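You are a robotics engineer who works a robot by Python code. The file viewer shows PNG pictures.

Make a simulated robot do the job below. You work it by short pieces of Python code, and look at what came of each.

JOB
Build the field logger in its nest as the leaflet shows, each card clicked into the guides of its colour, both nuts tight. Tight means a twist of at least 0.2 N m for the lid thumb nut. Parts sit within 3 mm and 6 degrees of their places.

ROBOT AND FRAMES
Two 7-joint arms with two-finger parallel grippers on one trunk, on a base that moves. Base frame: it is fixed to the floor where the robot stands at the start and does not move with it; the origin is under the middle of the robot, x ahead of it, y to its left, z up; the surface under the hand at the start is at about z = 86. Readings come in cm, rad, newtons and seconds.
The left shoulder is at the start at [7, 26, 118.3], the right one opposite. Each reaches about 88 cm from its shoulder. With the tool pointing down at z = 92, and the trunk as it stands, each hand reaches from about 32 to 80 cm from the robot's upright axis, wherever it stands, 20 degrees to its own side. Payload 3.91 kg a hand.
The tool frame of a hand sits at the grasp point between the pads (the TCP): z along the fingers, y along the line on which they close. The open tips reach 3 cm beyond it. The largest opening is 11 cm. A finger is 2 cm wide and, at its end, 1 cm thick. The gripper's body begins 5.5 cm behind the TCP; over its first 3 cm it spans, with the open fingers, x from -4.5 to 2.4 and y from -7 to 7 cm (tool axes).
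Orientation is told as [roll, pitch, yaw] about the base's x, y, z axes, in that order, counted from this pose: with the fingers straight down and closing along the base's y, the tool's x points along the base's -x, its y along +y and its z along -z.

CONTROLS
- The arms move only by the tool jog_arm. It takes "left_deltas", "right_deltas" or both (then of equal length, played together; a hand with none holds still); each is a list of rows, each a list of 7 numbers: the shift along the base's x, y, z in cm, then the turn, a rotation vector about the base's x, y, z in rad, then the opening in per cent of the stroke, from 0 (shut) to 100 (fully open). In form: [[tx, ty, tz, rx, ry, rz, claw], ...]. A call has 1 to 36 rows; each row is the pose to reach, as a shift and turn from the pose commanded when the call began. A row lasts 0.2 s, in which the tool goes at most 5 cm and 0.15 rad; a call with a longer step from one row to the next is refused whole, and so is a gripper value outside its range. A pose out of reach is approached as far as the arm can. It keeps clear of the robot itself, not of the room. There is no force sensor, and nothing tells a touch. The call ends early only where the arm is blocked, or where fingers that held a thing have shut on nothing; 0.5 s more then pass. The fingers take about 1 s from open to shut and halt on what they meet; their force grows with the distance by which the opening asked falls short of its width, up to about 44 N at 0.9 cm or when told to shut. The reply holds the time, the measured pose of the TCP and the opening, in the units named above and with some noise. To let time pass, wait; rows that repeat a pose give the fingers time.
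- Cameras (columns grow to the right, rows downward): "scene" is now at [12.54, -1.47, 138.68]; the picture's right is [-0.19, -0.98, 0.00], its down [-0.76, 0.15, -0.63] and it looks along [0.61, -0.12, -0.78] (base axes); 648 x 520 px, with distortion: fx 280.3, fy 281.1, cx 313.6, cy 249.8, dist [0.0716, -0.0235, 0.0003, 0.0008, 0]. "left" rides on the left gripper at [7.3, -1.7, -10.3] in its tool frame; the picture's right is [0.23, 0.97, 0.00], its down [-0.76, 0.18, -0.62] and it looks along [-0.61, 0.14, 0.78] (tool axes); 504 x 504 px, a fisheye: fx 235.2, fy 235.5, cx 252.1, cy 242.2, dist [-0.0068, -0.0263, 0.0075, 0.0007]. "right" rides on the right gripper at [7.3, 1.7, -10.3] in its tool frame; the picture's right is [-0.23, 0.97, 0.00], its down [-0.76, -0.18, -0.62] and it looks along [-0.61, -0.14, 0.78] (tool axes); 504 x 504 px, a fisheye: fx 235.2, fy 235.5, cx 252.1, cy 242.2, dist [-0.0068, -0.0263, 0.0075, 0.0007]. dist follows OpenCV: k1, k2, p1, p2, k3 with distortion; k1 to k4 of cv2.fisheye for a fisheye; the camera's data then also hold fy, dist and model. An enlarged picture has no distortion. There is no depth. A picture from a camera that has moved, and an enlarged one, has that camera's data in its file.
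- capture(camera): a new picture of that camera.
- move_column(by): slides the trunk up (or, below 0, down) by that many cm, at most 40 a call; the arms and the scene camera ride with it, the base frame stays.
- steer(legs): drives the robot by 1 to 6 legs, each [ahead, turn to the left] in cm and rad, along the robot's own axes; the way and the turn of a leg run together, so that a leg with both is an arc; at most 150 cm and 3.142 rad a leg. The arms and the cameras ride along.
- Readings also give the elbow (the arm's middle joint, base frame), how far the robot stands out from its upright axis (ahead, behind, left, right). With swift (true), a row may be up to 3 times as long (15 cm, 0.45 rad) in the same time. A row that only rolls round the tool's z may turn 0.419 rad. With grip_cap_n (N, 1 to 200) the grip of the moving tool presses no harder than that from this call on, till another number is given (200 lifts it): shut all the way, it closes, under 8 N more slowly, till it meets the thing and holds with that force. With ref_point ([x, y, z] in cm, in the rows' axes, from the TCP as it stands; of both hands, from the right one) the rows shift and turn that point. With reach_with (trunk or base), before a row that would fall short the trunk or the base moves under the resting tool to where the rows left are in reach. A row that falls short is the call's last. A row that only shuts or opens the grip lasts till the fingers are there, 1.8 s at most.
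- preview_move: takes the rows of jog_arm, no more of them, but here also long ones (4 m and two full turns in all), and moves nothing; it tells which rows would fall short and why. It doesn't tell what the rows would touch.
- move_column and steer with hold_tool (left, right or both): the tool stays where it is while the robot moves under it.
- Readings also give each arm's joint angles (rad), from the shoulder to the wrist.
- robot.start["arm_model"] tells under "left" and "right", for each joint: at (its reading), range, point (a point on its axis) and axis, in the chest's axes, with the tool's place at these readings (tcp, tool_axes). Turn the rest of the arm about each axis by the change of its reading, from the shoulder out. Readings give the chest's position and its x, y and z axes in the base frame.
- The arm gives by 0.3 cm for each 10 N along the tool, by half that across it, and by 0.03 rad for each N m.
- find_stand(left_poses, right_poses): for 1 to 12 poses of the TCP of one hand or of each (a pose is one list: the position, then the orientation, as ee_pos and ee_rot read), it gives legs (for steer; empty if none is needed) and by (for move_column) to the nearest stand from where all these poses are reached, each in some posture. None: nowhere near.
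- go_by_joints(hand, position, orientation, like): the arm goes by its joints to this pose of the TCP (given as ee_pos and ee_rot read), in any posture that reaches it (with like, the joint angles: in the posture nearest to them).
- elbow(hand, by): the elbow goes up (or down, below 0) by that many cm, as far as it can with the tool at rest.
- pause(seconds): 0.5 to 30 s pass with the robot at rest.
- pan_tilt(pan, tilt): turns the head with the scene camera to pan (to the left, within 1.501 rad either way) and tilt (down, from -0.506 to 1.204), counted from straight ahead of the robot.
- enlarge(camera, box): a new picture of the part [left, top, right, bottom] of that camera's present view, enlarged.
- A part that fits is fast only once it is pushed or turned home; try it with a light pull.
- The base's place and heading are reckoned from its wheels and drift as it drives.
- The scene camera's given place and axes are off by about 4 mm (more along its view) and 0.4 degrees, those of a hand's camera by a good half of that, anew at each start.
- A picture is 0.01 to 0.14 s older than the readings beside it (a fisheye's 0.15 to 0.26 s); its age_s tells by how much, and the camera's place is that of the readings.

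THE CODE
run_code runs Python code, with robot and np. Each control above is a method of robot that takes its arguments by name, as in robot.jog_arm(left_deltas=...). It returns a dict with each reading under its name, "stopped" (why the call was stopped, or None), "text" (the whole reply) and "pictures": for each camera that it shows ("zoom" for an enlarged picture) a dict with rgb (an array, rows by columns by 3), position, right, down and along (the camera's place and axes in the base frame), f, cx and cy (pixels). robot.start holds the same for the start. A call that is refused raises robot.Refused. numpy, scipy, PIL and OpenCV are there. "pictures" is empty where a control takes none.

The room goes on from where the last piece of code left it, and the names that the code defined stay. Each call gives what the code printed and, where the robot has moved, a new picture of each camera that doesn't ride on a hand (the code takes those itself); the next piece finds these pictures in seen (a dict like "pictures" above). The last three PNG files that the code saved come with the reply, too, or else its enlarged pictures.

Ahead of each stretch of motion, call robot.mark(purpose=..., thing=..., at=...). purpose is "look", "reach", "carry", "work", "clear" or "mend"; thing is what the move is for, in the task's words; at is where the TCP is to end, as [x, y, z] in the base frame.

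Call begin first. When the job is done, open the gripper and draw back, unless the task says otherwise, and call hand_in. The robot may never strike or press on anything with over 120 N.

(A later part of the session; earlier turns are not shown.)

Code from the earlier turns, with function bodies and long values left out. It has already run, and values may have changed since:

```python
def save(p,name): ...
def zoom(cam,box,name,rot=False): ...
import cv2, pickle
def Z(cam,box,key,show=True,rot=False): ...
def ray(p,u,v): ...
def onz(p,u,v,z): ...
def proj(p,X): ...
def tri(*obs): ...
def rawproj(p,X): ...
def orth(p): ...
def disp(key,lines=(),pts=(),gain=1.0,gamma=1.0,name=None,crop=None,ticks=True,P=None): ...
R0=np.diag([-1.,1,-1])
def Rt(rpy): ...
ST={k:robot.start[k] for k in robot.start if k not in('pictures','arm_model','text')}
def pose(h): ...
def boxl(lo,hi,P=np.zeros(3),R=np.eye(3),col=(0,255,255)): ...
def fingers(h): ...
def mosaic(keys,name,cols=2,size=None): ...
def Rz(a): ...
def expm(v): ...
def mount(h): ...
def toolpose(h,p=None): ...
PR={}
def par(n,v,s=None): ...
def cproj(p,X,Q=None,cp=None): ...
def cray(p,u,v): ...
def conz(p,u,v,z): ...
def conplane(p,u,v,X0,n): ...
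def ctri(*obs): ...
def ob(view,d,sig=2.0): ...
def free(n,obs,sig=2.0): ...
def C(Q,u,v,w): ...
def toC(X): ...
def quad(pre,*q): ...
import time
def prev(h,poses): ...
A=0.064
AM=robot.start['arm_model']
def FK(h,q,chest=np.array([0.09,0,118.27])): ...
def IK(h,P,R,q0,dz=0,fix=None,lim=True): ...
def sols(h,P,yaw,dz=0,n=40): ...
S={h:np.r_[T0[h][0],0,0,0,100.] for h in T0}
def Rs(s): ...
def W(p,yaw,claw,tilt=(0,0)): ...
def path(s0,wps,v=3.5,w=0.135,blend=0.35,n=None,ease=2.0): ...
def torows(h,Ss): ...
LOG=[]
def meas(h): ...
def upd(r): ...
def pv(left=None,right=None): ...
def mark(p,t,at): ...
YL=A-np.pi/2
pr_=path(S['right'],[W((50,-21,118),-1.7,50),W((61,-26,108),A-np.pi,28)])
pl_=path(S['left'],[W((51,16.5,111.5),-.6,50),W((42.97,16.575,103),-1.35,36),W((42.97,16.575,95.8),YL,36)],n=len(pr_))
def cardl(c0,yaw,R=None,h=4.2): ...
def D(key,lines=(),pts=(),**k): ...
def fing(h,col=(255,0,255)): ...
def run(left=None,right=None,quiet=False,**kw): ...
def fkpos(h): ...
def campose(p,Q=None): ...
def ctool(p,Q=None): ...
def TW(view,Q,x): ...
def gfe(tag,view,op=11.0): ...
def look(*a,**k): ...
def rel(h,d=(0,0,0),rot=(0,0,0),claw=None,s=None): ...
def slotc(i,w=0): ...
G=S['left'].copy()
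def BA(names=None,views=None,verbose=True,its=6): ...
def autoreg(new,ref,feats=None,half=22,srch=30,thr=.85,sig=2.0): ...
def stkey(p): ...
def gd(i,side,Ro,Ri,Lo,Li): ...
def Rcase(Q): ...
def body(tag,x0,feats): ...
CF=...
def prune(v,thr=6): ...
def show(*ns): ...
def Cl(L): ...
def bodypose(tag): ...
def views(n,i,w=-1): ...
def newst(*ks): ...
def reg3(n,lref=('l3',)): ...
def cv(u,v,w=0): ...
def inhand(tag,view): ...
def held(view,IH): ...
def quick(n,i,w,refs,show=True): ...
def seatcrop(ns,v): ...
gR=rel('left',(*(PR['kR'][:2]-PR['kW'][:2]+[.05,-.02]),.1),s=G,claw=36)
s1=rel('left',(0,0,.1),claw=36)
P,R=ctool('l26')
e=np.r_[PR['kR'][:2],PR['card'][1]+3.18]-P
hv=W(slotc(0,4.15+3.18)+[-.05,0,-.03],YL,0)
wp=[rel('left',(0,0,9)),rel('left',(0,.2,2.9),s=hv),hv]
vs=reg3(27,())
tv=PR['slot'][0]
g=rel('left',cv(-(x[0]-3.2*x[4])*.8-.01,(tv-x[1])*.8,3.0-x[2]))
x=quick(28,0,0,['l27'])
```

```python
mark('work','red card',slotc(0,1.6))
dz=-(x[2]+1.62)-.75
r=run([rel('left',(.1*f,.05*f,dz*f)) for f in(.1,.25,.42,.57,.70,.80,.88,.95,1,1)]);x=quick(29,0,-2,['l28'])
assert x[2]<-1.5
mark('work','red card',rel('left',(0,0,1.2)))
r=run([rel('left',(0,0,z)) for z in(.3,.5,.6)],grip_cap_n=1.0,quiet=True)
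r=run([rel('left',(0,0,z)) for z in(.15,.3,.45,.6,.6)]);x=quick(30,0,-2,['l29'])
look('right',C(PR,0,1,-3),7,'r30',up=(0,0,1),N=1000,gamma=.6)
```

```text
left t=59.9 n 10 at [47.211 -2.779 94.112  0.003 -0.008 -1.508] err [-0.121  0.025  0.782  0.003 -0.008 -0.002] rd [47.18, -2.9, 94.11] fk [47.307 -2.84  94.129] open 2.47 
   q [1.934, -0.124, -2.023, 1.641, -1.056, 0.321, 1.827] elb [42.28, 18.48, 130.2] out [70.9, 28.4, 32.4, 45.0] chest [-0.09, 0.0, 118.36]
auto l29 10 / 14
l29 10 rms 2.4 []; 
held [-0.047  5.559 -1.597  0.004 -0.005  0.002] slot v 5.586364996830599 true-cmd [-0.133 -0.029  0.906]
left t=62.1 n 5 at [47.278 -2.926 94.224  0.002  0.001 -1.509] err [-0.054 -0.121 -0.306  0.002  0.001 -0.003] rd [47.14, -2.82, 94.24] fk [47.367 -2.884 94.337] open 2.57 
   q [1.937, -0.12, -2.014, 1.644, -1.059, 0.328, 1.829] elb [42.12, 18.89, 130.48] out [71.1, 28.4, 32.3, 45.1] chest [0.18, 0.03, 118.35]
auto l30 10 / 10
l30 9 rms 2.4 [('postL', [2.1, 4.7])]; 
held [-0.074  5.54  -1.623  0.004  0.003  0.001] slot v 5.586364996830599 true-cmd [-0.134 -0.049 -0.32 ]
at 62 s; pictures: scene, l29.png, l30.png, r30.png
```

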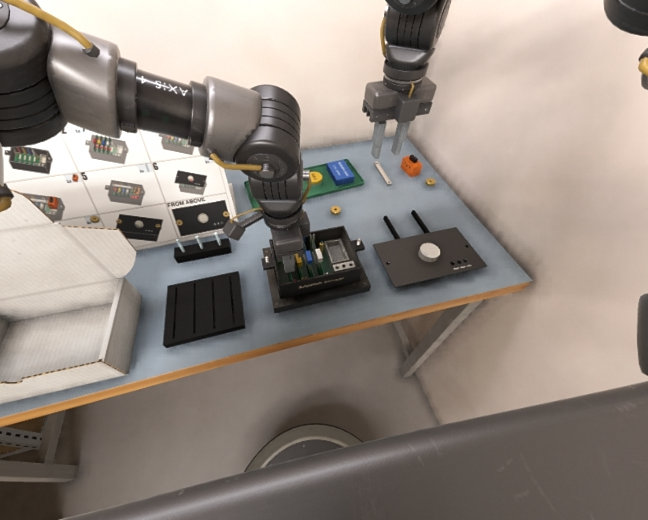

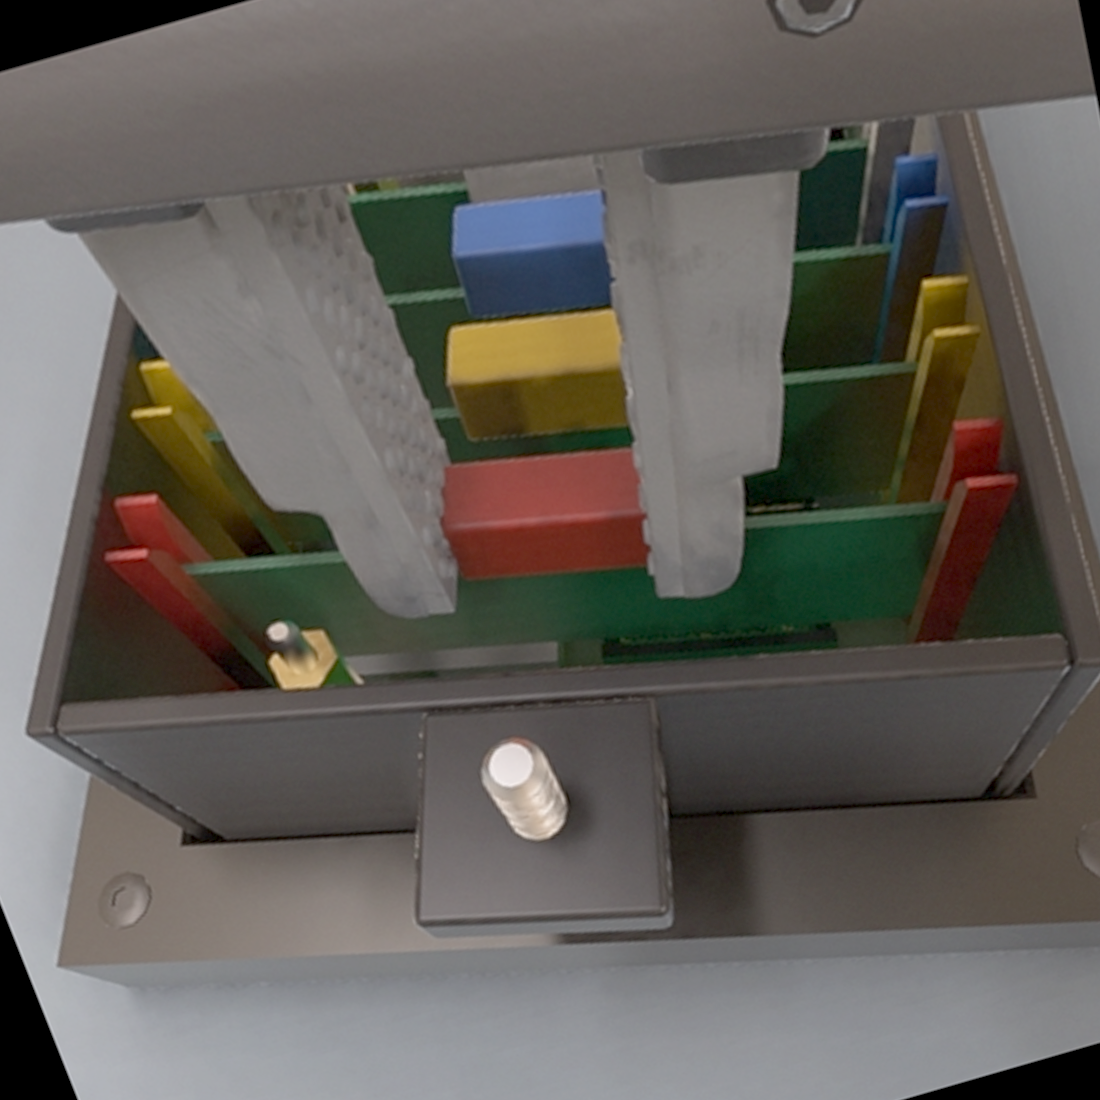

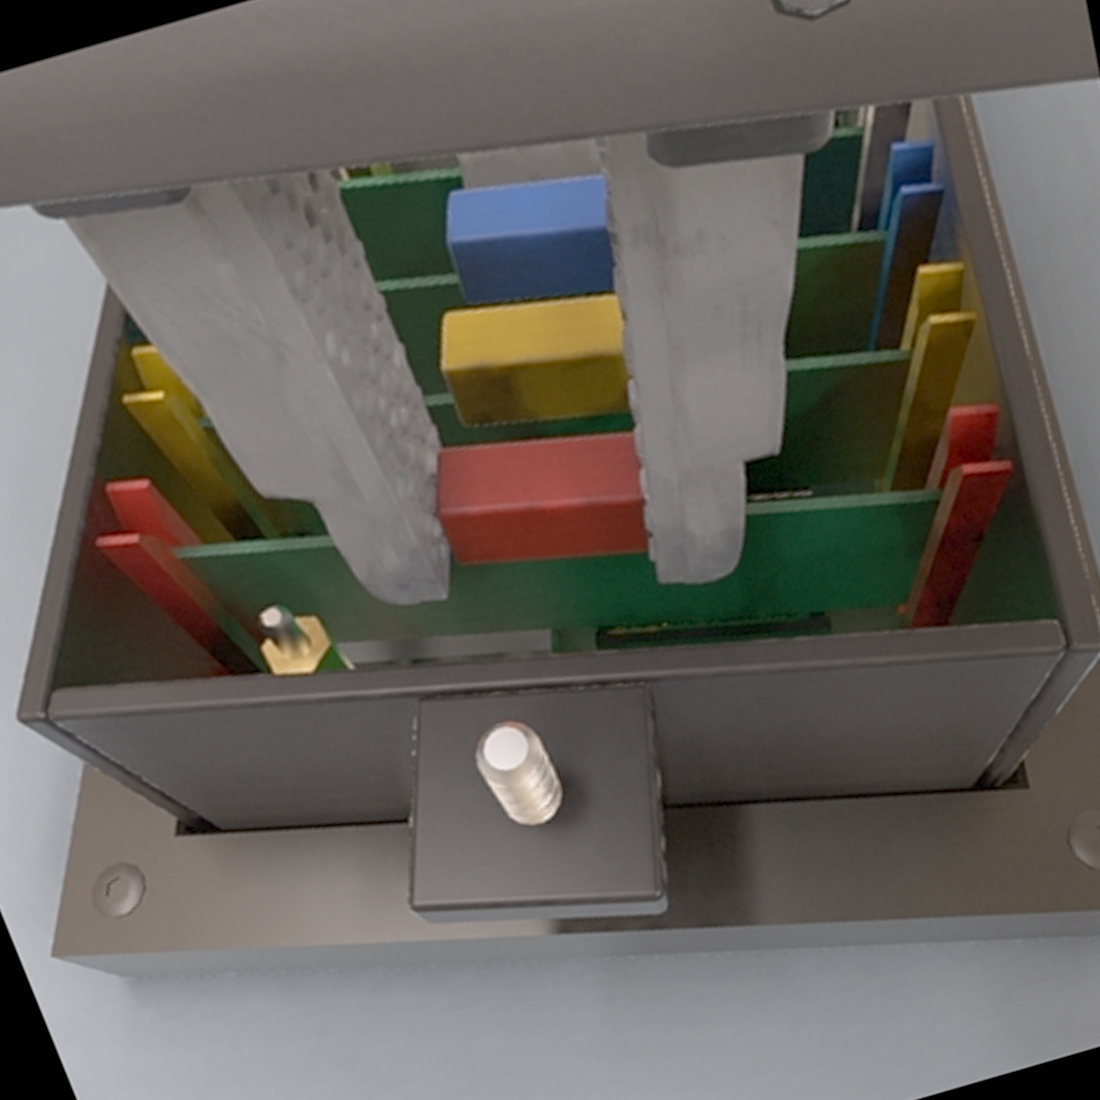

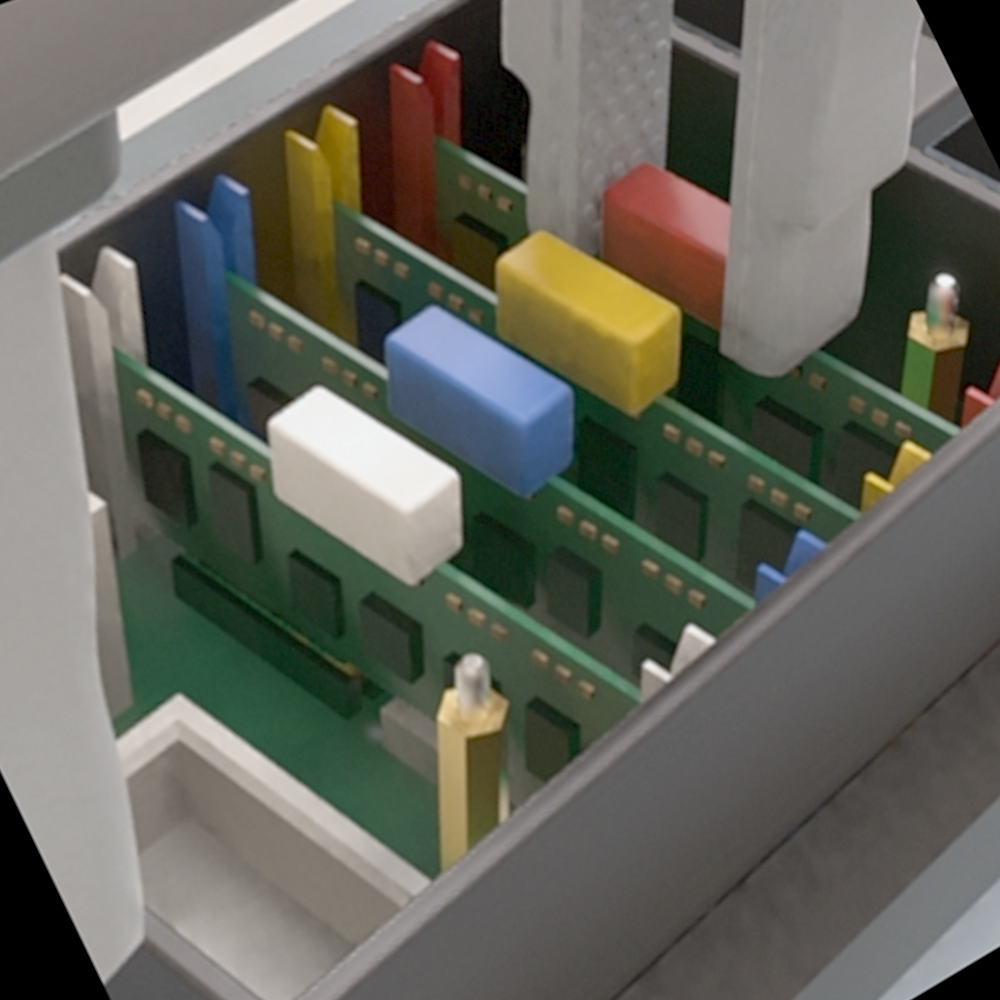

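```python
from scipy.interpolate import RegularGridInterpolator as RGI
gx=np.arange(15,76,3.);gy=np.arange(-68,23,3.);gz=np.array([65,77,89,101.]);t=time.time()
TAB={}
for q3 in(-2.5,-2.15):
    T=np.full((len(gx),len(gy),len(gz),10),np.nan)
    for k,z in enumerate(gz):
      for j,y in enumerate(gy):
        ql=None
        for i,x in enumerate(gx):
            dd=np.linalg.norm([x-7,y+26,z+19-118.3])
            if dd>68.5 or dd<27:continue
            q0=ql if ql is not None else np.array([1.9,.3+np.arctan2(-(y+26),x-7)*.8,q3,1.8,-.8,.2,-3])
            q=np.array(q0)
            for it in range(14):
                p,r_,pts_,axs=FK('right',q)
                e=np.r_[(np.array([x,y,z])-p)/30,np.cross(r_[:,2],[0,0,-1])[:2]]
                if np.linalg.norm(e)<2e-3:T[i,j,k]=np.r_[q,pts_[3]];ql=q;break
                J=np.r_[np.cross(axs,p-pts_).T/30,axs.T[:2]];J[:,2]=0
                d_=J.T@np.linalg.solve(J@J.T+1e-4*np.eye(5),e);q=q+d_*min(1,.5/abs(d_).max())
    TAB[q3]=RGI((gx,gy,gz),T,bounds_error=False)
print(time.time()-t)
TASK={'bar':(78.3,-35.4,89.2),'barP':(50.8,-6,94.4),'barPh':(50.8,-6,99),'bat':(78,-44,93),'bath':(78,-44,98),'batP':(50.1,-14.1,94.5),'nutA':(65,-17.6,89.5),'nutB':(71,-47,89.5),'sL':(47,1.3,96.5),'sR':(48.2,-18.1,96.5),'lid':(46.2,-34.5,91),'lidh':(46.2,-34.5,96),'lidP':(47.6,-8.4,96.5),'p1':(57.3,19.7,94),'p3':(57.8,11.8,94),'h0':(44.3,-12.6,95),'h2':(44.5,-15.6,95)}
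def score(st,P,h,q3):
    x,y,th,dz=st.T;c,s=np.cos(th),np.sin(th);dx=P[0]-x;dy=P[1]-y
    u=c*dx+s*dy;v=-s*dx+c*dy
    if h=='left':v=-v
    T=TAB[q3](np.c_[u,v,np.minimum(P[2]-dz,101)])
    m=np.min([(T[:,1]+.33)*30,(2.46-T[:,3])*30,(T[:,4]+1.44)*30,(T[:,3]-1.0)*20],0)
    if h=='right':
        ex=x+c*T[:,7]-s*T[:,8];ey=y+s*T[:,7]+c*T[:,8];m=np.minimum(m,ey-8.5-(-57.5+.064*ex)-1)
    return np.nan_to_num(m,nan=-20)
STN=np.array([(x,y,th,dz) for x in np.arange(-10,25,2.) for y in np.arange(-10,25,2.) for th in np.arange(-.6,.71,.1) for dz in(0,6,12,18,24)])
def best(items,q3=-2.5,mask=None,n=4):
    M=np.array([score(STN,TASK[k],h,q3) for h,k in items]);m=M.min(0)
    if mask is not None:m=np.where(mask,m,-99)
    for i in np.argsort(-m)[:n]:print(STN[i],round(m[i],1),dict(zip([k for _,k in items],np.round(M[:,i],1).tolist())))
Rr=lambda *k:[('right',x) for x in k];Lf=lambda *k:[('left',x) for x in k]
far=Rr('bar','barP','barPh','bat','bath','batP');nuts=Rr('nutA','nutB','sL','sR');lid=Rr('lid','lidh','lidP');pp=('p1','p3','h0','h2')
for nm,it in[('allR',far+nuts+lid+Rr(*pp)),('allL',far+nuts+lid+Lf(*pp)),('far+pL',far+Lf(*pp)),('far+pR',far+Rr(*pp)),('lid+nuts',lid+nuts),('pR+lid+nuts',lid+nuts+Rr(*pp)),('pL+lid',lid+Lf(*pp))]:
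    print(nm);best(it,n=2)
```

```text
2.889293670654297
allR
[ 8.   0.   0.4 24. ] -6.8 {'bar': -4.2, 'barP': 13.6, 'barPh': 10.0, 'bat': -6.4, 'bath': -2.8, 'batP': 10.3, 'nutA': 11.2, 'nutB': -0.1, 'sL': 12.3, 'sR': 6.7, 'lid': -4.6, 'lidh': -6.8, 'lidP': 8.6, 'p1': 2.3, 'p3': 8.3, 'h0': 6.3, 'h2': 5.8}
[16.   6.   0.1 24. ] -7.2 {'bar': -4.2, 'barP': 12.1, 'barPh': 8.4, 'bat': -7.2, 'bath': -2.9, 'batP': 9.3, 'nutA': 12.0, 'nutB': -0.7, 'sL': 4.4, 'sR': 5.9, 'lid': -5.3, 'lidh': -6.7, 'lidP': 7.3, 'p1': -4.8, 'p3': 0.6, 'h0': 5.3, 'h2': 4.9}
allL
[ 14.  -10.    0.1  24. ] -8.6 {'bar': -3.8, 'barP': 0.4, 'barPh': -0.5, 'bat': -1.8, 'bath': -3.4, 'batP': 6.5, 'nutA': 7.6, 'nutB': -7.1, 'sL': -6.7, 'sR': 9.1, 'lid': -5.9, 'lidh': -6.0, 'lidP': 0.4, 'p1': 14.5, 'p3': 14.0, 'h0': -6.5, 'h2': -8.6}
[16. -8. -0. 24.] -9.0 {'bar': -5.0, 'barP': -1.6, 'barPh': -2.7, 'bat': -3.3, 'bath': -2.2, 'batP': 4.7, 'nutA': 7.5, 'nutB': -6.2, 'sL': -9.0, 'sR': 7.4, 'lid': -6.5, 'lidh': -6.6, 'lidP': -1.6, 'p1': 17.4, 'p3': 17.0, 'h0': -6.6, 'h2': -8.6}
far+pL
[ 16. -10.  -0.  24.] -7.2 {'bar': -5.0, 'barP': -3.1, 'barPh': -4.2, 'bat': -2.7, 'bath': -3.2, 'batP': 3.0, 'p1': 17.5, 'p3': 17.1, 'h0': -5.1, 'h2': -7.2}
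[ 10. -10.  -0.   0.] -7.8 {'bar': -1.5, 'barP': -2.9, 'barPh': -2.6, 'bat': -2.7, 'bath': -3.2, 'batP': 3.2, 'p1': 12.7, 'p3': 13.1, 'h0': -5.6, 'h2': -7.8}
far+pR
[12.  -2.   0.4 24. ] -0.6 {'bar': 1.8, 'barP': 11.8, 'barPh': 8.1, 'bat': 0.9, 'bath': -0.6, 'batP': 8.0, 'p1': 0.5, 'p3': 6.0, 'h0': 4.7, 'h2': 3.9}
[10.  -4.   0.4 24. ] -0.8 {'bar': -0.1, 'barP': 14.1, 'barPh': 10.5, 'bat': -0.7, 'bath': -0.3, 'batP': 10.0, 'p1': -0.8, 'p3': 5.1, 'h0': 6.6, 'h2': 5.6}
lid+nuts
[20.  14.   0.1 24. ] -2.6 {'lid': -1.3, 'lidh': -2.1, 'lidP': 2.8, 'nutA': 13.9, 'nutB': -2.6, 'sL': 5.1, 'sR': 3.9}
[22. 14. -0. 24.] -2.9 {'lid': -2.0, 'lidh': -2.9, 'lidP': 3.3, 'nutA': 13.8, 'nutB': -2.7, 'sL': 5.8, 'sR': 4.0}
pR+lid+nuts
[14.  10.   0.2 24. ] -4.0 {'lid': -2.2, 'lidh': -3.7, 'lidP': 5.6, 'nutA': 12.3, 'nutB': -4.0, 'sL': 8.4, 'sR': 5.7, 'p1': 1.4, 'p3': 7.2, 'h0': 4.3, 'h2': 4.4}
[16.  10.   0.1 24. ] -4.4 {'lid': -3.1, 'lidh': -4.4, 'lidP': 6.2, 'nutA': 12.0, 'nutB': -3.9, 'sL': 8.2, 'sR': 6.0, 'p1': -2.2, 'p3': 3.5, 'h0': 4.6, 'h2': 4.6}
pL+lid
[-6.   4.  -0.3  0. ] 0.2 {'lid': 7.3, 'lidh': 7.9, 'lidP': 0.2, 'p1': 13.1, 'p3': 11.2, 'h0': 2.2, 'h2': 0.3}
[ 2.  18.  -0.6  0. ] 0.2 {'lid': 1.8, 'lidh': 2.1, 'lidP': 0.2, 'p1': 10.2, 'p3': 15.0, 'h0': 1.9, 'h2': 0.4}
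at 62 s; pictures: none, as the robot has not moved
```

```python
def lean(P,dirn,l):return np.array(P)+22*np.array([np.cos(dirn)*np.sin(l),np.sin(dirn)*np.sin(l),np.cos(l)-1])
legs=[(a,t) for a in np.arange(-4,17,1.) for t in np.arange(-.3,.61,.05)]
STN=np.array([(a*np.sinc(t/np.pi),a*t/2*np.sinc(t/2/np.pi)**2,t,dz) for a,t in legs for dz in(0,6,12,18,24)])
def opt(h,cands,need=1.0):
    L=np.full(len(STN),9.)
    for l,Ps in cands:
        m=np.min([np.max([score(STN,P,h,q3) for q3 in TAB],0) for P in Ps],0);L=np.where(m>=need,np.minimum(L,l),L)
    return L
ls=np.arange(0,.66,.05);T_=TASK
out={}
out['bar']=opt('right',[(l,[lean(T_['bar'],np.pi,l),lean(T_['barP'],s*np.pi/2,l),lean(T_['barPh'],s*np.pi/2,l)]) for l in ls for s in(-1,1)])
out['bat']=opt('right',[(l,[lean(T_['bat'],d+.21,l),lean(T_['bath'],d+.21,l),lean(T_['batP'],d+A,l)]) for l in ls for d in(np.pi,np.pi/2)])
for h in('left','right'):
    out['p'+h]=opt(h,[(l,[lean(T_['p1'],d,l),lean(T_['p3'],d,l),lean(T_['h0'],s*np.pi/2,l),lean(T_['h2'],s*np.pi/2,l)]) for l in ls for s in(-1,1) for d in np.arange(0,6.2,np.pi/4)])
out['lid']=opt('right',[(l,[lean(T_[k],d,l) for k in('lid','lidh','lidP')]) for l in ls for d in np.arange(0,1.7,np.pi/8)])
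out['nutB']=opt('right',[(l,[lean(T_['nutB'],d,l)]) for l in ls for d in np.arange(.4,2.8,np.pi/8) if l*np.sin(d)>.1])
out['studs']=opt('right',[(0,[T_[k] for k in('nutA','sL','sR')])])
cost=out['bar']**2+out['bat']**2+1.5*np.minimum(out['pleft'],out['pright'])**2+.5*out['lid']**2+out['nutB']**2+out['studs']
def pr(i):print(STN[i],round(cost[i],3),{k:round(float(v[i]),2) for k,v in out.items()})
for dz in(0,6,12,18,24):
    for i in np.argsort(cost+99*(STN[:,3]!=dz))[:3]:pr(i)
pr(np.argmin(np.abs(STN).sum(1)))
```

```text
[8.985 0.45  0.1   0.   ] 0.409 {'bar': 0.1, 'bat': 0.35, 'pleft': 9.0, 'pright': 0.3, 'lid': 0.45, 'nutB': 0.2, 'studs': 0.0}
[6.974 0.524 0.15  0.   ] 0.454 {'bar': 0.1, 'bat': 0.45, 'pleft': 9.0, 'pright': 0.25, 'lid': 0.5, 'nutB': 0.15, 'studs': 0.0}
[7.987 0.4   0.1   0.   ] 0.471 {'bar': 0.1, 'bat': 0.45, 'pleft': 9.0, 'pright': 0.3, 'lid': 0.45, 'nutB': 0.15, 'studs': 0.0}
[7.97  0.599 0.15  6.   ] 0.418 {'bar': 0.15, 'bat': 0.4, 'pleft': 9.0, 'pright': 0.25, 'lid': 0.45, 'nutB': 0.2, 'studs': 0.0}
[9.983 0.5   0.1   6.   ] 0.425 {'bar': 0.1, 'bat': 0.3, 'pleft': 9.0, 'pright': 0.35, 'lid': 0.45, 'nutB': 0.2, 'studs': 0.0}
[6.953 0.698 0.2   6.   ] 0.441 {'bar': 0.15, 'bat': 0.4, 'pleft': 9.0, 'pright': 0.25, 'lid': 0.5, 'nutB': 0.2, 'studs': 0.0}
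[ 7.947  0.797  0.2   12.   ] 0.364 {'bar': 0.15, 'bat': 0.45, 'pleft': 9.0, 'pright': 0.1, 'lid': 0.45, 'nutB': 0.15, 'studs': 0.0}
[11.98  0.6   0.1  12.  ] 0.39 {'bar': 0.05, 'bat': 0.2, 'pleft': 9.0, 'pright': 0.35, 'lid': 0.45, 'nutB': 0.25, 'studs': 0.0}
[10.959  0.823  0.15  12.   ] 0.39 {'bar': 0.05, 'bat': 0.2, 'pleft': 9.0, 'pright': 0.35, 'lid': 0.45, 'nutB': 0.25, 'studs': 0.0}
[ 5.878  1.039  0.35  18.   ] 0.313 {'bar': 0.25, 'bat': 0.35, 'pleft': 9.0, 'pright': 0.05, 'lid': 0.45, 'nutB': 0.15, 'studs': 0.0}
[ 4.899  0.866  0.35  18.   ] 0.378 {'bar': 0.3, 'bat': 0.4, 'pleft': 9.0, 'pright': 0.05, 'lid': 0.45, 'nutB': 0.15, 'studs': 0.0}
[ 8.907  1.119  0.25  18.   ] 0.47 {'bar': 0.2, 'bat': 0.55, 'pleft': 9.0, 'pright': 0.05, 'lid': 0.45, 'nutB': 0.15, 'studs': 0.0}
[13.791  2.084  0.3   24.   ] 0.128 {'bar': 0.05, 'bat': 0.15, 'pleft': 9.0, 'pright': 0.0, 'lid': 0.4, 'nutB': 0.15, 'studs': 0.0}
[12.736  2.252  0.35  24.   ] 0.149 {'bar': 0.05, 'bat': 0.2, 'pleft': 9.0, 'pright': 0.05, 'lid': 0.4, 'nutB': 0.15, 'studs': 0.0}
[14.844  1.865  0.25  24.   ] 0.149 {'bar': 0.05, 'bat': 0.15, 'pleft': 9.0, 'pright': 0.05, 'lid': 0.4, 'nutB': 0.2, 'studs': 0.0}
[ 0. -0. -0.  0.] 81.854 {'bar': 0.65, 'bat': 9.0, 'pleft': 0.4, 'pright': 9.0, 'lid': 0.25, 'nutB': 0.4, 'studs': 0.0}
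at 62 s; pictures: none, as the robot has not moved
```

```python
O={k:v.reshape(-1,5) for k,v in out.items()};S5=STN.reshape(-1,5,4)
c1=O['bar']**2+O['bat']**2;c2=1.5*O['pright']**2+.3*O['lid']**2+O['nutB']**2+O['studs']
c1=c1+np.arange(5)*.004;c2=c2+np.arange(5)*.004
for i in np.argsort(c1.min(1)+c2.min(1))[:14]:
    a,b=c1[i].argmin(),c2[i].argmin();print(np.round(legs[i],2),S5[i,0,:3],'dz',a*6,b*6,{k:round(float(O[k][i,a if k in('bar','bat') else b]),2) for k in O})
```

```text
[11.   0.3] [10.836  1.638  0.3  ] dz 12 24 {'bar': 0.0, 'bat': 0.05, 'pleft': 9.0, 'pright': 0.05, 'lid': 0.4, 'nutB': 0.15, 'studs': 0.0}
[11.   0.4] [10.709  2.171  0.4  ] dz 18 24 {'bar': 0.0, 'bat': 0.05, 'pleft': 9.0, 'pright': 0.0, 'lid': 0.4, 'nutB': 0.15, 'studs': 0.0}
[12.    0.35] [11.756  2.079  0.35 ] dz 18 24 {'bar': 0.0, 'bat': 0.05, 'pleft': 9.0, 'pright': 0.0, 'lid': 0.4, 'nutB': 0.15, 'studs': 0.0}
[10.    0.35] [9.797 1.732 0.35 ] dz 12 24 {'bar': 0.0, 'bat': 0.1, 'pleft': 9.0, 'pright': 0.0, 'lid': 0.4, 'nutB': 0.15, 'studs': 0.0}
[9.   0.35] [8.817 1.559 0.35 ] dz 12 24 {'bar': 0.0, 'bat': 0.1, 'pleft': 9.0, 'pright': 0.0, 'lid': 0.4, 'nutB': 0.15, 'studs': 0.0}
[10.   0.3] [9.851 1.489 0.3  ] dz 12 24 {'bar': 0.0, 'bat': 0.1, 'pleft': 9.0, 'pright': 0.05, 'lid': 0.4, 'nutB': 0.15, 'studs': 0.0}
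[12.   0.3] [11.821  1.787  0.3  ] dz 18 24 {'bar': 0.0, 'bat': 0.1, 'pleft': 9.0, 'pright': 0.0, 'lid': 0.4, 'nutB': 0.15, 'studs': 0.0}
[11.    0.35] [10.777  1.905  0.35 ] dz 18 24 {'bar': 0.0, 'bat': 0.1, 'pleft': 9.0, 'pright': 0.0, 'lid': 0.4, 'nutB': 0.15, 'studs': 0.0}
[11.    0.25] [10.886  1.368  0.25 ] dz 12 24 {'bar': 0.0, 'bat': 0.05, 'pleft': 9.0, 'pright': 0.1, 'lid': 0.4, 'nutB': 0.15, 'studs': 0.0}
[13.    0.25] [12.865  1.617  0.25 ] dz 18 24 {'bar': 0.0, 'bat': 0.1, 'pleft': 9.0, 'pright': 0.05, 'lid': 0.4, 'nutB': 0.15, 'studs': 0.0}
[9.   0.25] [8.907 1.119 0.25 ] dz 6 18 {'bar': 0.0, 'bat': 0.1, 'pleft': 9.0, 'pright': 0.05, 'lid': 0.45, 'nutB': 0.15, 'studs': 0.0}
[8.  0.4] [7.788 1.579 0.4  ] dz 12 24 {'bar': 0.0, 'bat': 0.15, 'pleft': 9.0, 'pright': 0.0, 'lid': 0.4, 'nutB': 0.15, 'studs': 0.0}
[12.   0.4] [11.683  2.368  0.4  ] dz 18 24 {'bar': 0.05, 'bat': 0.05, 'pleft': 9.0, 'pright': 0.1, 'lid': 0.4, 'nutB': 0.15, 'studs': 0.0}
[13.   0.3] [12.806  1.935  0.3  ] dz 18 24 {'bar': 0.0, 'bat': 0.15, 'pleft': 9.0, 'pright': 0.0, 'lid': 0.4, 'nutB': 0.15, 'studs': 0.0}
at 62 s; pictures: none, as the robot has not moved
```

```python
def simq(h,q,Ss,chest=None,Rch=None,sub=3):
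    chest=np.array(ST['chest position'] if chest is None else chest,float);Rch=np.array(ST['chest axes']).T if Rch is None else Rch
    q=np.array(q,float);rg=np.array(AM[h]['range']);out=[]
    for s in Ss:
        P=Rch.T@(s[:3]-chest);R=Rch.T@Rs(s)@R0
        for it in range(40):
            p,r_,pts_,axs=FK(h,q,np.zeros(3));e=np.r_[(P-p)/30,cv2.Rodrigues(R@r_.T)[0].ravel()]
            if np.linalg.norm(e)<5e-4:break
            J=np.r_[np.cross(axs,p-pts_).T/30,axs.T]
            for k in range(2):
                d_=J.T@np.linalg.solve(J@J.T+1e-5*np.eye(6),e);d_*=min(1,.06/abs(d_).max())
                bad=(q+d_<rg[:,0]+.006)|(q+d_>rg[:,1]-.006)
                if not bad.any():break
                J[:,bad]=0
            q=np.clip(q+d_,rg[:,0],rg[:,1])
        out.append(np.r_[q,chest+Rch@pts_[3],Rch@axs[3],np.linalg.norm(e)])
    return np.array(out)
ch0=[.09,0,118.27]
print(simq('left',AM['left']['at'],pl_,ch0,np.eye(3))[-1],LOG[0][3]['left_joint angles'])
print(simq('right',AM['right']['at'],pr_,ch0,np.eye(3))[-1],LOG[1][3]['right_joint angles'])
LL=[l for l in LOG if l[0]=='left']
for a,b in zip(LL[:-1],LL[1:]):
    if np.linalg.norm(a[1][:3]-b[1][:3])>5:
        o=simq('left',a[3]['left_joint angles'],path(a[1],[rel('left',(0,0,6),s=a[1]),rel('left',(0,0,4),s=b[1]),b[1]]),ch0,np.eye(3))[-1];print(o[:7]-b[3]['left_joint angles'],o[7:10]-b[3]['left_elbow'],'out-elbow',round(b[3]['stands out'][2]-b[3]['left_elbow'][1],1),o[10:13])
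```

```text
[  1.978   0.408  -1.998   2.181  -1.15    0.162   1.792  40.507  38.417 131.293   0.21    0.38   -0.901   0.   ] [2.091, 0.344, -2.178, 2.182, -0.967, 0.182, 1.806]
[  2.071   0.378  -2.038   1.274  -1.46    0.519  -0.82   39.489 -37.419 134.424  -0.283   0.419   0.863   0.   ] [2.143, 0.351, -2.201, 1.323, -1.312, 0.616, -0.75]
[-0.009  0.006  0.006  0.008 -0.006 -0.015 -0.001] [0.459 0.313 0.053] out-elbow 20.8 [ 0.563  0.434 -0.703]
[ 0.008  0.001 -0.013  0.006  0.014 -0.     0.005] [-0.088  0.041  0.33 ] out-elbow 7.6 [ 0.268  0.486 -0.832]
[-0.004  0.002  0.015  0.008 -0.013 -0.008  0.01 ] [-0.025  0.264 -0.276] out-elbow 18.0 [ 0.512  0.398 -0.761]
[-0.002  0.006  0.019  0.006 -0.015  0.005  0.003] [ 0.117  0.246 -0.12 ] out-elbow 7.7 [ 0.218  0.572 -0.791]
[-0.003  0.002  0.     0.     0.001 -0.004 -0.003] [0.209 0.189 0.092] out-elbow 23.0 [ 0.594  0.472 -0.651]
[-0.003  0.006  0.007  0.002 -0.003  0.     0.001] [ 0.245  0.16  -0.139] out-elbow 7.4 [ 0.211  0.446 -0.87 ]
[-0.001 -0.001 -0.004  0.     0.005 -0.     0.003] [-0.015  0.016  0.121] out-elbow 12.8 [ 0.457  0.374 -0.807]
[-0.016  0.004  0.     0.     0.001 -0.011  0.001] [ 0.262  0.22  -0.536] out-elbow 13.9 [ 0.355  0.433 -0.828]
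at 62 s; pictures: none, as the robot has not moved
```

```python
def tilt(dirn,l):return np.array([-np.sin(dirn),np.cos(dirn)])*l
def wallc(o):return o[:,8]-8.5-(-57.5+.064*o[:,7])
def elbow_to(h,q,q3):
    q=np.array(q,float);P,R,_,_=FK(h,q)
    for v in np.linspace(q[2],q3,8):q[2]=v;q,_=IK(h,P,R,q,fix=2)
    return q
def route(a,t,dz1,dz2,q3):
    ch=np.array([a*np.sinc(t/np.pi)+.1,a*t/2,118.3+dz1]);Rc=Rz(t)
    s=S['right'].copy();s[:3]=ch+Rc@(s[:3]-[.1,0,118.3]);s[5]+=t
    q=np.array(ST['right_joint angles']);q=elbow_to('right',q,q3) if q3 else q
    Y=A-np.pi;tb=tilt(np.pi+.21,.1);tn=tilt(np.pi/2,.17);td=tilt(np.pi/4,.45)
    segs=[('bar',[W((78.3,-35.4,97),Y,20),W((78.3,-35.4,89.2),Y,20)]),
    ('barP',[W((77,-33,98),Y,0),W((64,-12,102),Y+1,0),W((50.8,-6,100),YL,0),W((50.8,-6,94.4),YL,0)]),
    ('bat',[W((50.8,-6,101),YL,0),W((68,-18,102),-2.4,0),W((77.7,-44,98),.21-np.pi,0,tb),W((77.7,-44,93),.21-np.pi,0,tb)]),
    ('batP',[W((77,-42,98),.21-np.pi,0,tb),W((66,-22,104),Y,0,tb),W((50,-14.1,102),Y,0,tb),W((50,-14.1,94.5),Y,0,tb),W((50,-14.1,102),Y,0,tb)]),
    ('UP',None),
    ('p1',[W((57.3,19.7,100),YL,0),W((57.3,19.7,94),YL,0)]),
    ('h2',[W((57.3,19.7,102),YL,0),W((44.5,-15.6,102),YL,0),W((44.5,-15.6,95),YL,0)]),
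    ('lid',[W((44.5,-15.6,100),YL,0),W((47,-33.8,97),-2.35,0,td),W((47,-33.8,91),-2.35,0,td)]),
    ('lidP',[W((47,-33.8,98),-2.35,0,td),W((48.3,-7.7,100),-2.35,0,td),W((48.3,-7.7,96.5),-2.35,0,td)]),
    ('nutB',[W((48.3,-7.7,102),-2.35,0,td),W((66,-25,100),-1.6,0,tn),W((71,-46.5,94),YL,0,tn),W((71,-46.5,89.5),YL,0,tn)]),
    ('sR',[W((71,-44,95),YL,0,tn),W((64,-24,101),YL,0,tn),W((48.2,-18.1,100),YL,0,tn),W((48.2,-18.1,96.5),YL,0)]),
    ('sL',[W((65,-17.6,89.5),YL,0),W((47,1.3,96.5),YL,0)])]
    for nm,wp in segs:
        if wp is None:
            ch=ch+[0,0,dz2-dz1];p_=path(rel('right',(0,0,dz2-dz1),s=s),[s])
        else:p_=path(s,wp)
        o=simq('right',q,p_,ch,Rc);q=o[-1,:7];s=p_[-1]
        print('%5s'%nm,'wall %.1f'%wallc(o).min(),'q',np.round(q,2),'q2min %.2f q3min %.2f q4max %.2f q5min %.2f err %.3f'%(o[:,1].min(),o[:,2].min(),o[:,3].max(),o[:,4].min(),o[:,-1].max()))
for args in[(10,.3,12,24,None),(10,.3,12,24,-2.5),(8,.3,12,22,-2.5)]:print(args);route(*args)
```

```text
(10, 0.3, 12, 24, None)
  bar wall 5.5 q [ 1.61  0.83 -2.39  1.11 -0.84  0.34 -0.93] q2min 0.37 q3min -2.40 q4max 1.47 q5min -1.31 err 0.000
 barP wall 4.9 q [ 1.74  0.37 -2.26  2.28 -0.97 -0.26 -1.14] q2min 0.37 q3min -2.39 q4max 2.33 q5min -1.03 err 0.000
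  bat wall -0.1 q [ 1.74  1.02 -2.45  1.16 -0.8   0.32 -1.22] q2min 0.37 q3min -2.47 q4max 2.34 q5min -1.04 err 0.000
 batP wall -0.9 q [ 2.09  0.48 -2.57  2.49 -0.76 -0.28  0.35] q2min 0.46 q3min -2.57 q4max 2.49 q5min -1.12 err 0.071
   UP wall 18.1 q [ 1.7   0.48 -2.57  2.36 -0.75 -0.6   0.26] q2min 0.46 q3min -2.57 q4max 2.49 q5min -0.79 err 0.063
   p1 wall 19.6 q [ 1.5  -0.35 -2.55  1.15 -0.64  0.28 -1.23] q2min -0.35 q3min -2.56 q4max 2.35 q5min -0.78 err 0.000
   h2 wall 17.9 q [ 1.45  0.5  -2.55  2.27 -0.71 -0.68 -1.4 ] q2min -0.34 q3min -2.56 q4max 2.41 q5min -0.77 err 0.000
  lid wall 5.8 q [ 1.38  0.8  -2.55  1.88 -0.91 -0.19 -1.03] q2min 0.49 q3min -2.56 q4max 2.37 q5min -0.99 err 0.000
 lidP wall 6.0 q [ 1.46  0.23 -2.29  1.83 -1.08  0.12 -0.51] q2min 0.23 q3min -2.56 q4max 2.10 q5min -1.10 err 0.000
 nutB wall 3.0 q [ 1.35  0.88 -2.54  1.05 -0.57  0.21 -2.48] q2min 0.23 q3min -2.56 q4max 1.96 q5min -1.11 err 0.000
   sR wall 3.3 q [ 1.45  0.72 -2.37  2.24 -0.85 -0.58 -1.57] q2min 0.58 q3min -2.55 q4max 2.29 q5min -1.04 err 0.000
   sL wall 9.9 q [ 1.41  0.17 -2.17  2.   -1.05 -0.4  -1.13] q2min 0.17 q3min -2.37 q4max 2.21 q5min -1.05 err 0.000
(10, 0.3, 12, 24, -2.5)
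  bar wall 6.4 q [ 1.65  0.8  -2.53  1.14 -0.74  0.39 -0.85] q2min 0.29 q3min -2.56 q4max 1.52 q5min -0.97 err 0.000
 barP wall 6.0 q [ 1.8   0.31 -2.38  2.28 -0.84 -0.26 -1.14] q2min 0.31 q3min -2.54 q4max 2.33 q5min -0.91 err 0.000
  bat wall 0.4 q [ 1.77  1.   -2.54  1.18 -0.75  0.35 -1.18] q2min 0.31 q3min -2.56 q4max 2.34 q5min -0.92 err 0.000
 batP wall -0.4 q [ 2.09  0.48 -2.57  2.49 -0.76 -0.28  0.35] q2min 0.46 q3min -2.57 q4max 2.49 q5min -1.06 err 0.071
   UP wall 18.1 q [ 1.7   0.48 -2.57  2.36 -0.75 -0.6   0.26] q2min 0.46 q3min -2.57 q4max 2.49 q5min -0.79 err 0.063
   p1 wall 19.6 q [ 1.5  -0.35 -2.55  1.15 -0.64  0.28 -1.23] q2min -0.35 q3min -2.56 q4max 2.35 q5min -0.78 err 0.000
   h2 wall 17.9 q [ 1.45  0.5  -2.55  2.27 -0.71 -0.68 -1.4 ] q2min -0.34 q3min -2.56 q4max 2.41 q5min -0.77 err 0.000
  lid wall 5.8 q [ 1.38  0.8  -2.55  1.88 -0.91 -0.19 -1.03] q2min 0.49 q3min -2.56 q4max 2.37 q5min -0.99 err 0.000
 lidP wall 6.0 q [ 1.46  0.23 -2.29  1.83 -1.08  0.12 -0.51] q2min 0.23 q3min -2.56 q4max 2.10 q5min -1.10 err 0.000
 nutB wall 3.0 q [ 1.35  0.88 -2.54  1.05 -0.57  0.21 -2.48] q2min 0.23 q3min -2.56 q4max 1.96 q5min -1.11 err 0.000
   sR wall 3.3 q [ 1.45  0.72 -2.37  2.24 -0.85 -0.58 -1.57] q2min 0.58 q3min -2.55 q4max 2.29 q5min -1.04 err 0.000
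   sL wall 9.9 q [ 1.41  0.17 -2.17  2.   -1.05 -0.4  -1.13] q2min 0.17 q3min -2.37 q4max 2.21 q5min -1.05 err 0.000
(8, 0.3, 12, 22, -2.5)
  bar wall 7.9 q [ 1.62  0.74 -2.53  1.02 -0.73  0.47 -0.87] q2min 0.29 q3min -2.56 q4max 1.48 q5min -0.97 err 0.000
 barP wall 7.4 q [ 1.82  0.32 -2.4   2.22 -0.82 -0.21 -1.2 ] q2min 0.32 q3min -2.54 q4max 2.27 q5min -0.90 err 0.000
  bat wall 1.9 q [ 1.73  0.95 -2.53  1.07 -0.73  0.41 -1.18] q2min 0.32 q3min -2.56 q4max 2.28 q5min -0.90 err 0.000
 batP wall 0.8 q [ 2.11  0.49 -2.57  2.51 -0.77 -0.3   0.35] q2min 0.49 q3min -2.57 q4max 2.51 q5min -1.06 err 0.005
   UP wall 17.5 q [ 1.78  0.49 -2.57  2.35 -0.75 -0.51  0.24] q2min 0.49 q3min -2.57 q4max 2.50 q5min -0.78 err 0.000
   p1 wall 18.8 q [ 1.54 -0.34 -2.55  1.12 -0.64  0.34 -1.25] q2min -0.34 q3min -2.56 q4max 2.33 q5min -0.76 err 0.000
   h2 wall 17.5 q [ 1.53  0.51 -2.55  2.28 -0.72 -0.61 -1.4 ] q2min -0.34 q3min -2.55 q4max 2.40 q5min -0.77 err 0.000
  lid wall 5.6 q [ 1.45  0.8  -2.55  1.88 -0.95 -0.14 -1.04] q2min 0.50 q3min -2.56 q4max 2.37 q5min -1.02 err 0.000
 lidP wall 5.8 q [ 1.52  0.24 -2.29  1.82 -1.1   0.18 -0.54] q2min 0.24 q3min -2.56 q4max 2.09 q5min -1.12 err 0.000
 nutB wall 3.5 q [ 1.39  0.86 -2.54  1.01 -0.62  0.25 -2.5 ] q2min 0.24 q3min -2.56 q4max 1.94 q5min -1.12 err 0.000
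   sR wall 3.8 q [ 1.52  0.73 -2.36  2.24 -0.89 -0.5  -1.57] q2min 0.60 q3min -2.55 q4max 2.28 q5min -1.06 err 0.000
   sL wall 9.6 q [ 1.47  0.19 -2.15  2.   -1.05 -0.33 -1.15] q2min 0.19 q3min -2.36 q4max 2.21 q5min -1.05 err 0.000
at 62 s; pictures: none, as the robot has not moved
```

```python
r=run([rel('left',(0,0,z)) for z in(.15,.3,.3)],quiet=True);x=quick(31,0,-2,['l30'],False)
pk=W((41.5,17.5,106),-1.38,75,tilt(np.pi/2+.19,.42))
mark('clear','red card',pk)
s1=rel('left',(0,0,.1),claw=33)
p_=np.r_[[rel('left',claw=33)],path(s1,[rel('left',(0,0,6),claw=35),pk],v=2.8,blend=[3],ease=2.5)];pv(p_)
r=run(p_,grip_cap_n=200)
look('right',C(PR,0,1,-3),7,'r32',up=(0,0,1),N=1000,gamma=.6)
look('scene',C(PR,0,0,-1),9.5,'s32',up=(0,0,1),N=1100,gamma=.6)
look('left',C(PR,0,0,-1),11,'l32',up=(0,0,1),N=1000,gamma=.6)
```

```text
auto l31 9 / 9
l31 6 rms 1.8 []; 
held [ 0.016  5.711 -1.279  0.008  0.001 -0.006] slot v 5.586364996830599 true-cmd [-0.061  0.116 -0.276]
every row is in reach
left t=66.8 n 14 at [ 41.345  17.671 105.956  -0.412  -0.076  -1.381] err [-0.155  0.171 -0.044  0.     0.003 -0.001] rd [41.46, 17.65, 105.97] fk [ 41.343  17.636 106.023] open 8.14 
   q [2.133, 0.794, -1.862, 2.337, -0.953, 0.274, 1.845] elb [31.77, 51.1, 132.8] out [71.1, 28.4, 58.3, 45.0] chest [-0.02, 0.02, 118.32]
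at 67 s; pictures: scene, r32.png, s32.png, l32.png
```

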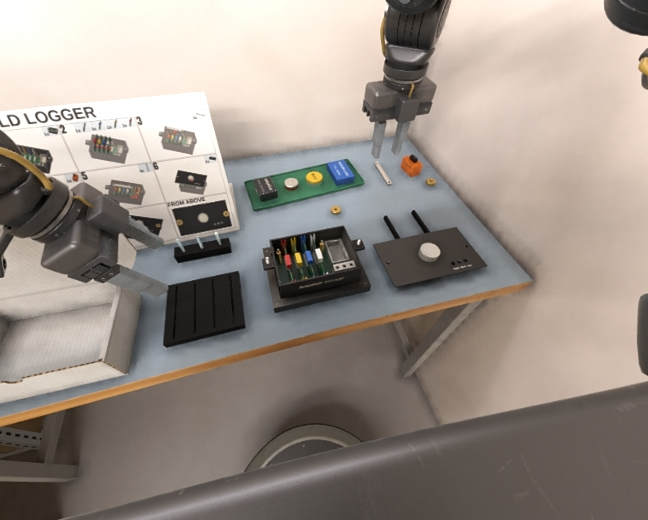

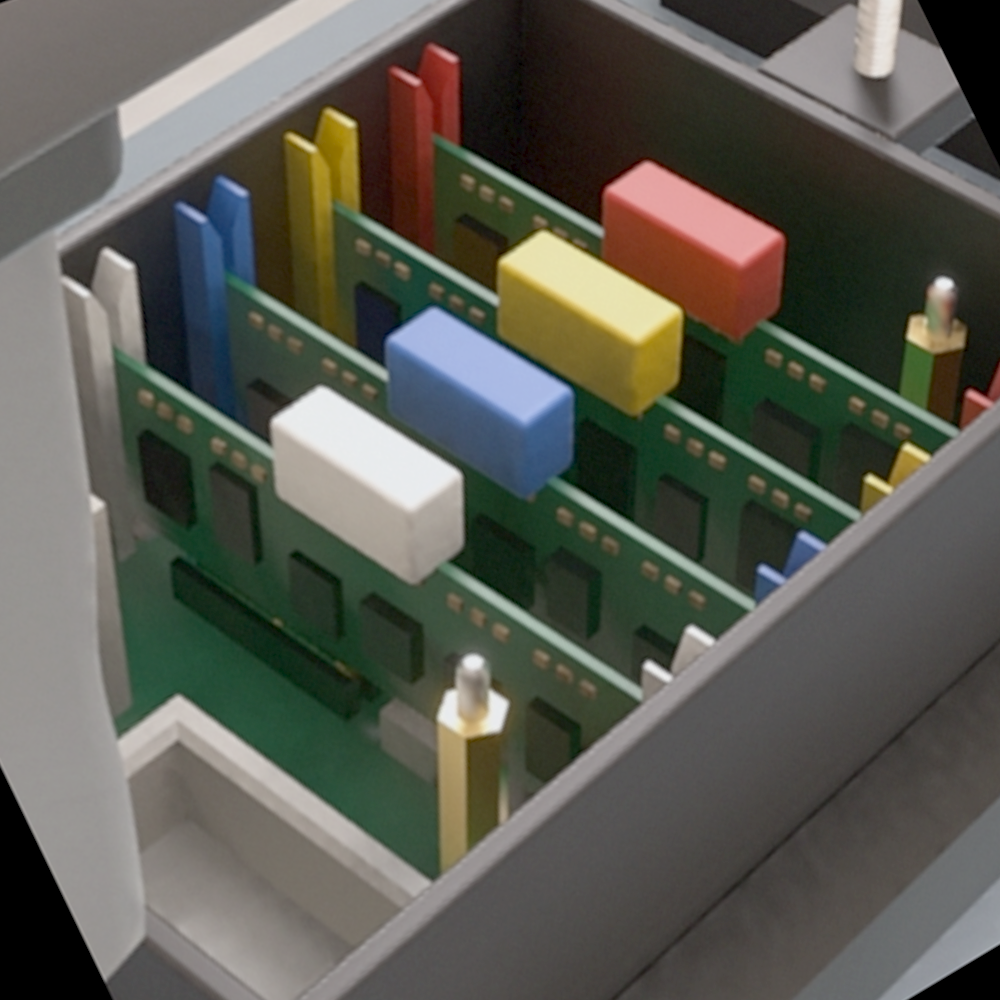

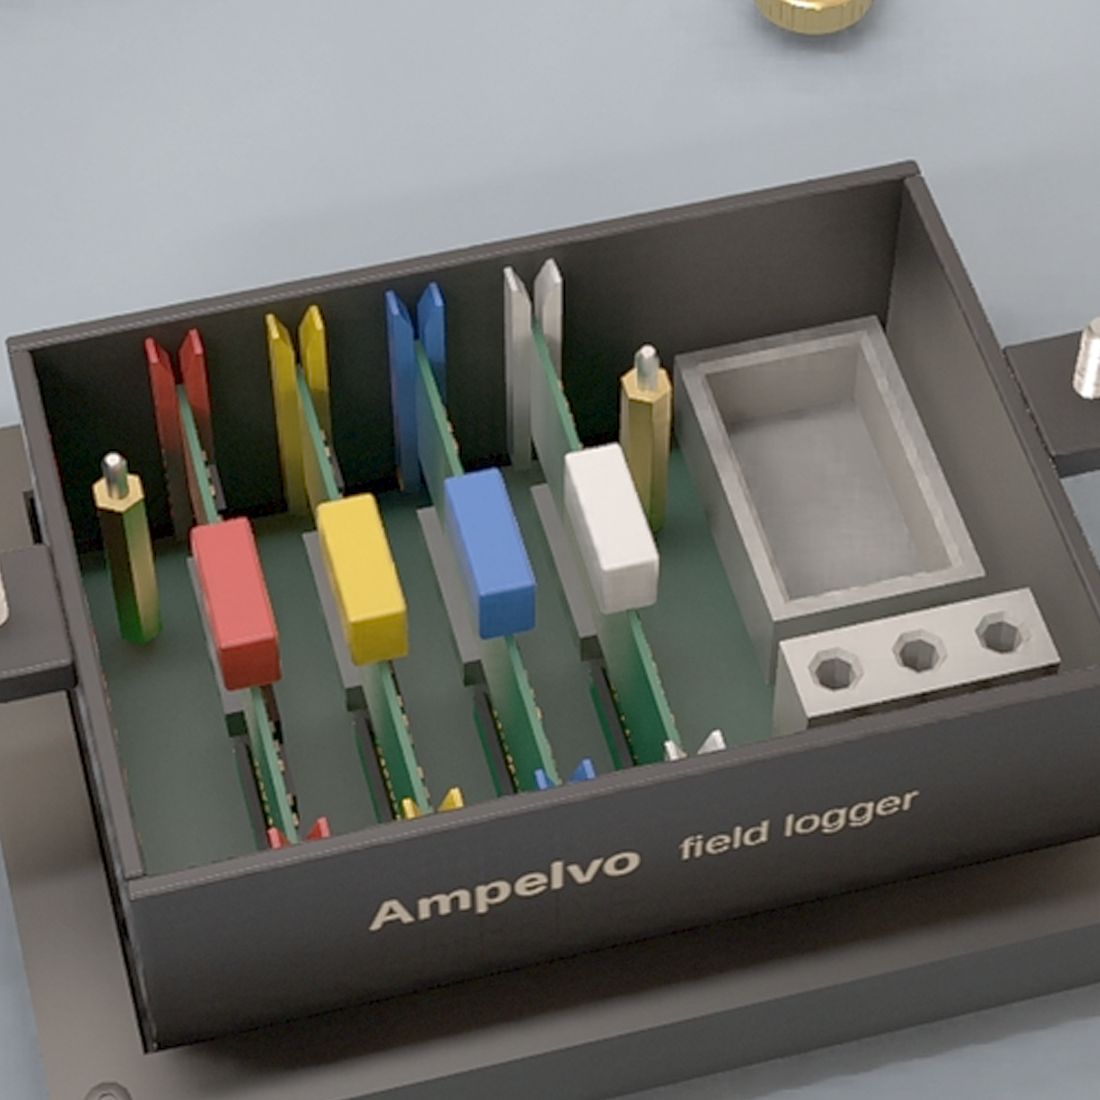

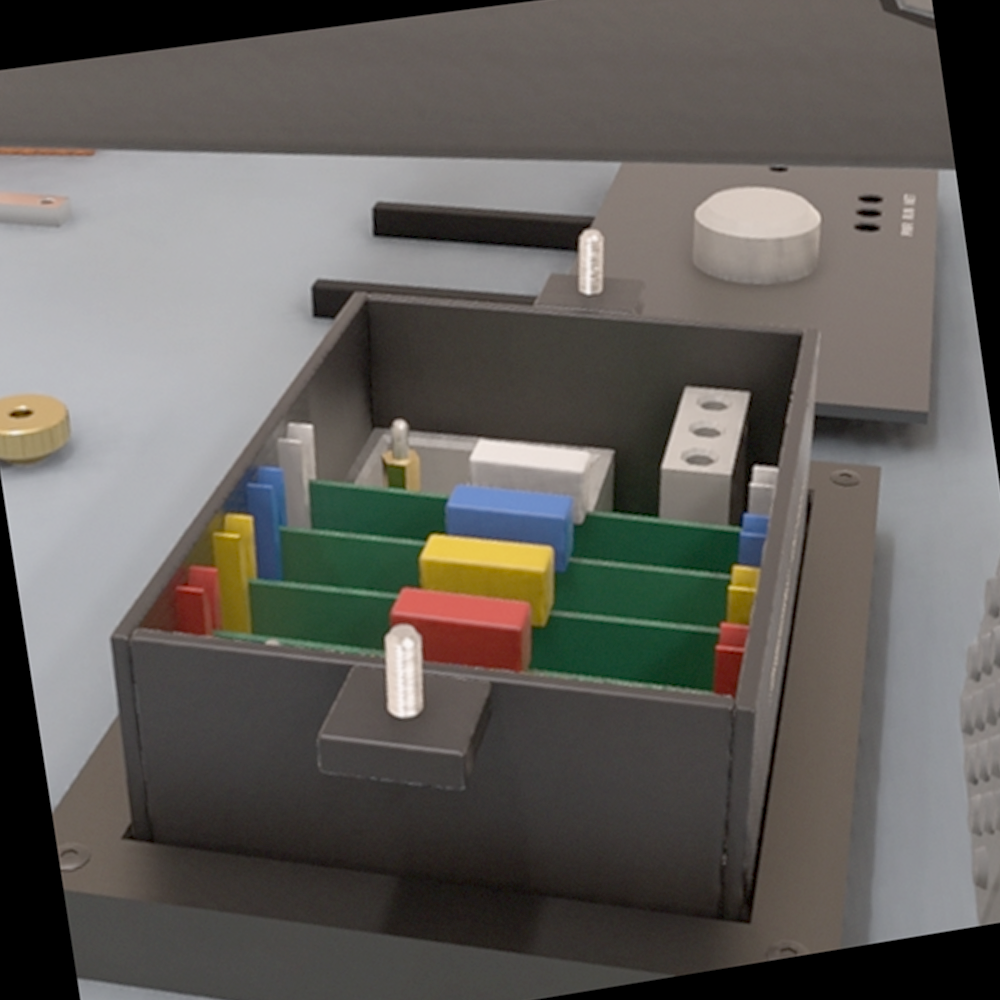

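```python
look('right',[76,-41,87.5],10,'r32b',up=(1,0,0),N=1100,gamma=.8)
look('left',[64.9,-17.6,87],2.5,'l32n',up=(0,0,1),N=500,gamma=.8);look('right',[64.9,-17.6,87],2.5,'r32n',up=(1,0,0),N=500,gamma=.8);look('scene',[64.9,-17.6,87],2.5,'s32n',up=(0,0,1),N=500,gamma=.8);look('left',C(PR,0,9.7,.8),2,'l32s',up=(0,0,1),N=500,gamma=1.2)
mosaic(['l32n','r32n','s32n','l32s'],'m')
look('right',[48,-34.5,88],13,'r32l',up=(0,0,1),N=1000,gamma=.6)
```

```text
at 67 s; pictures: r32b.png, m.png, r32l.png
```

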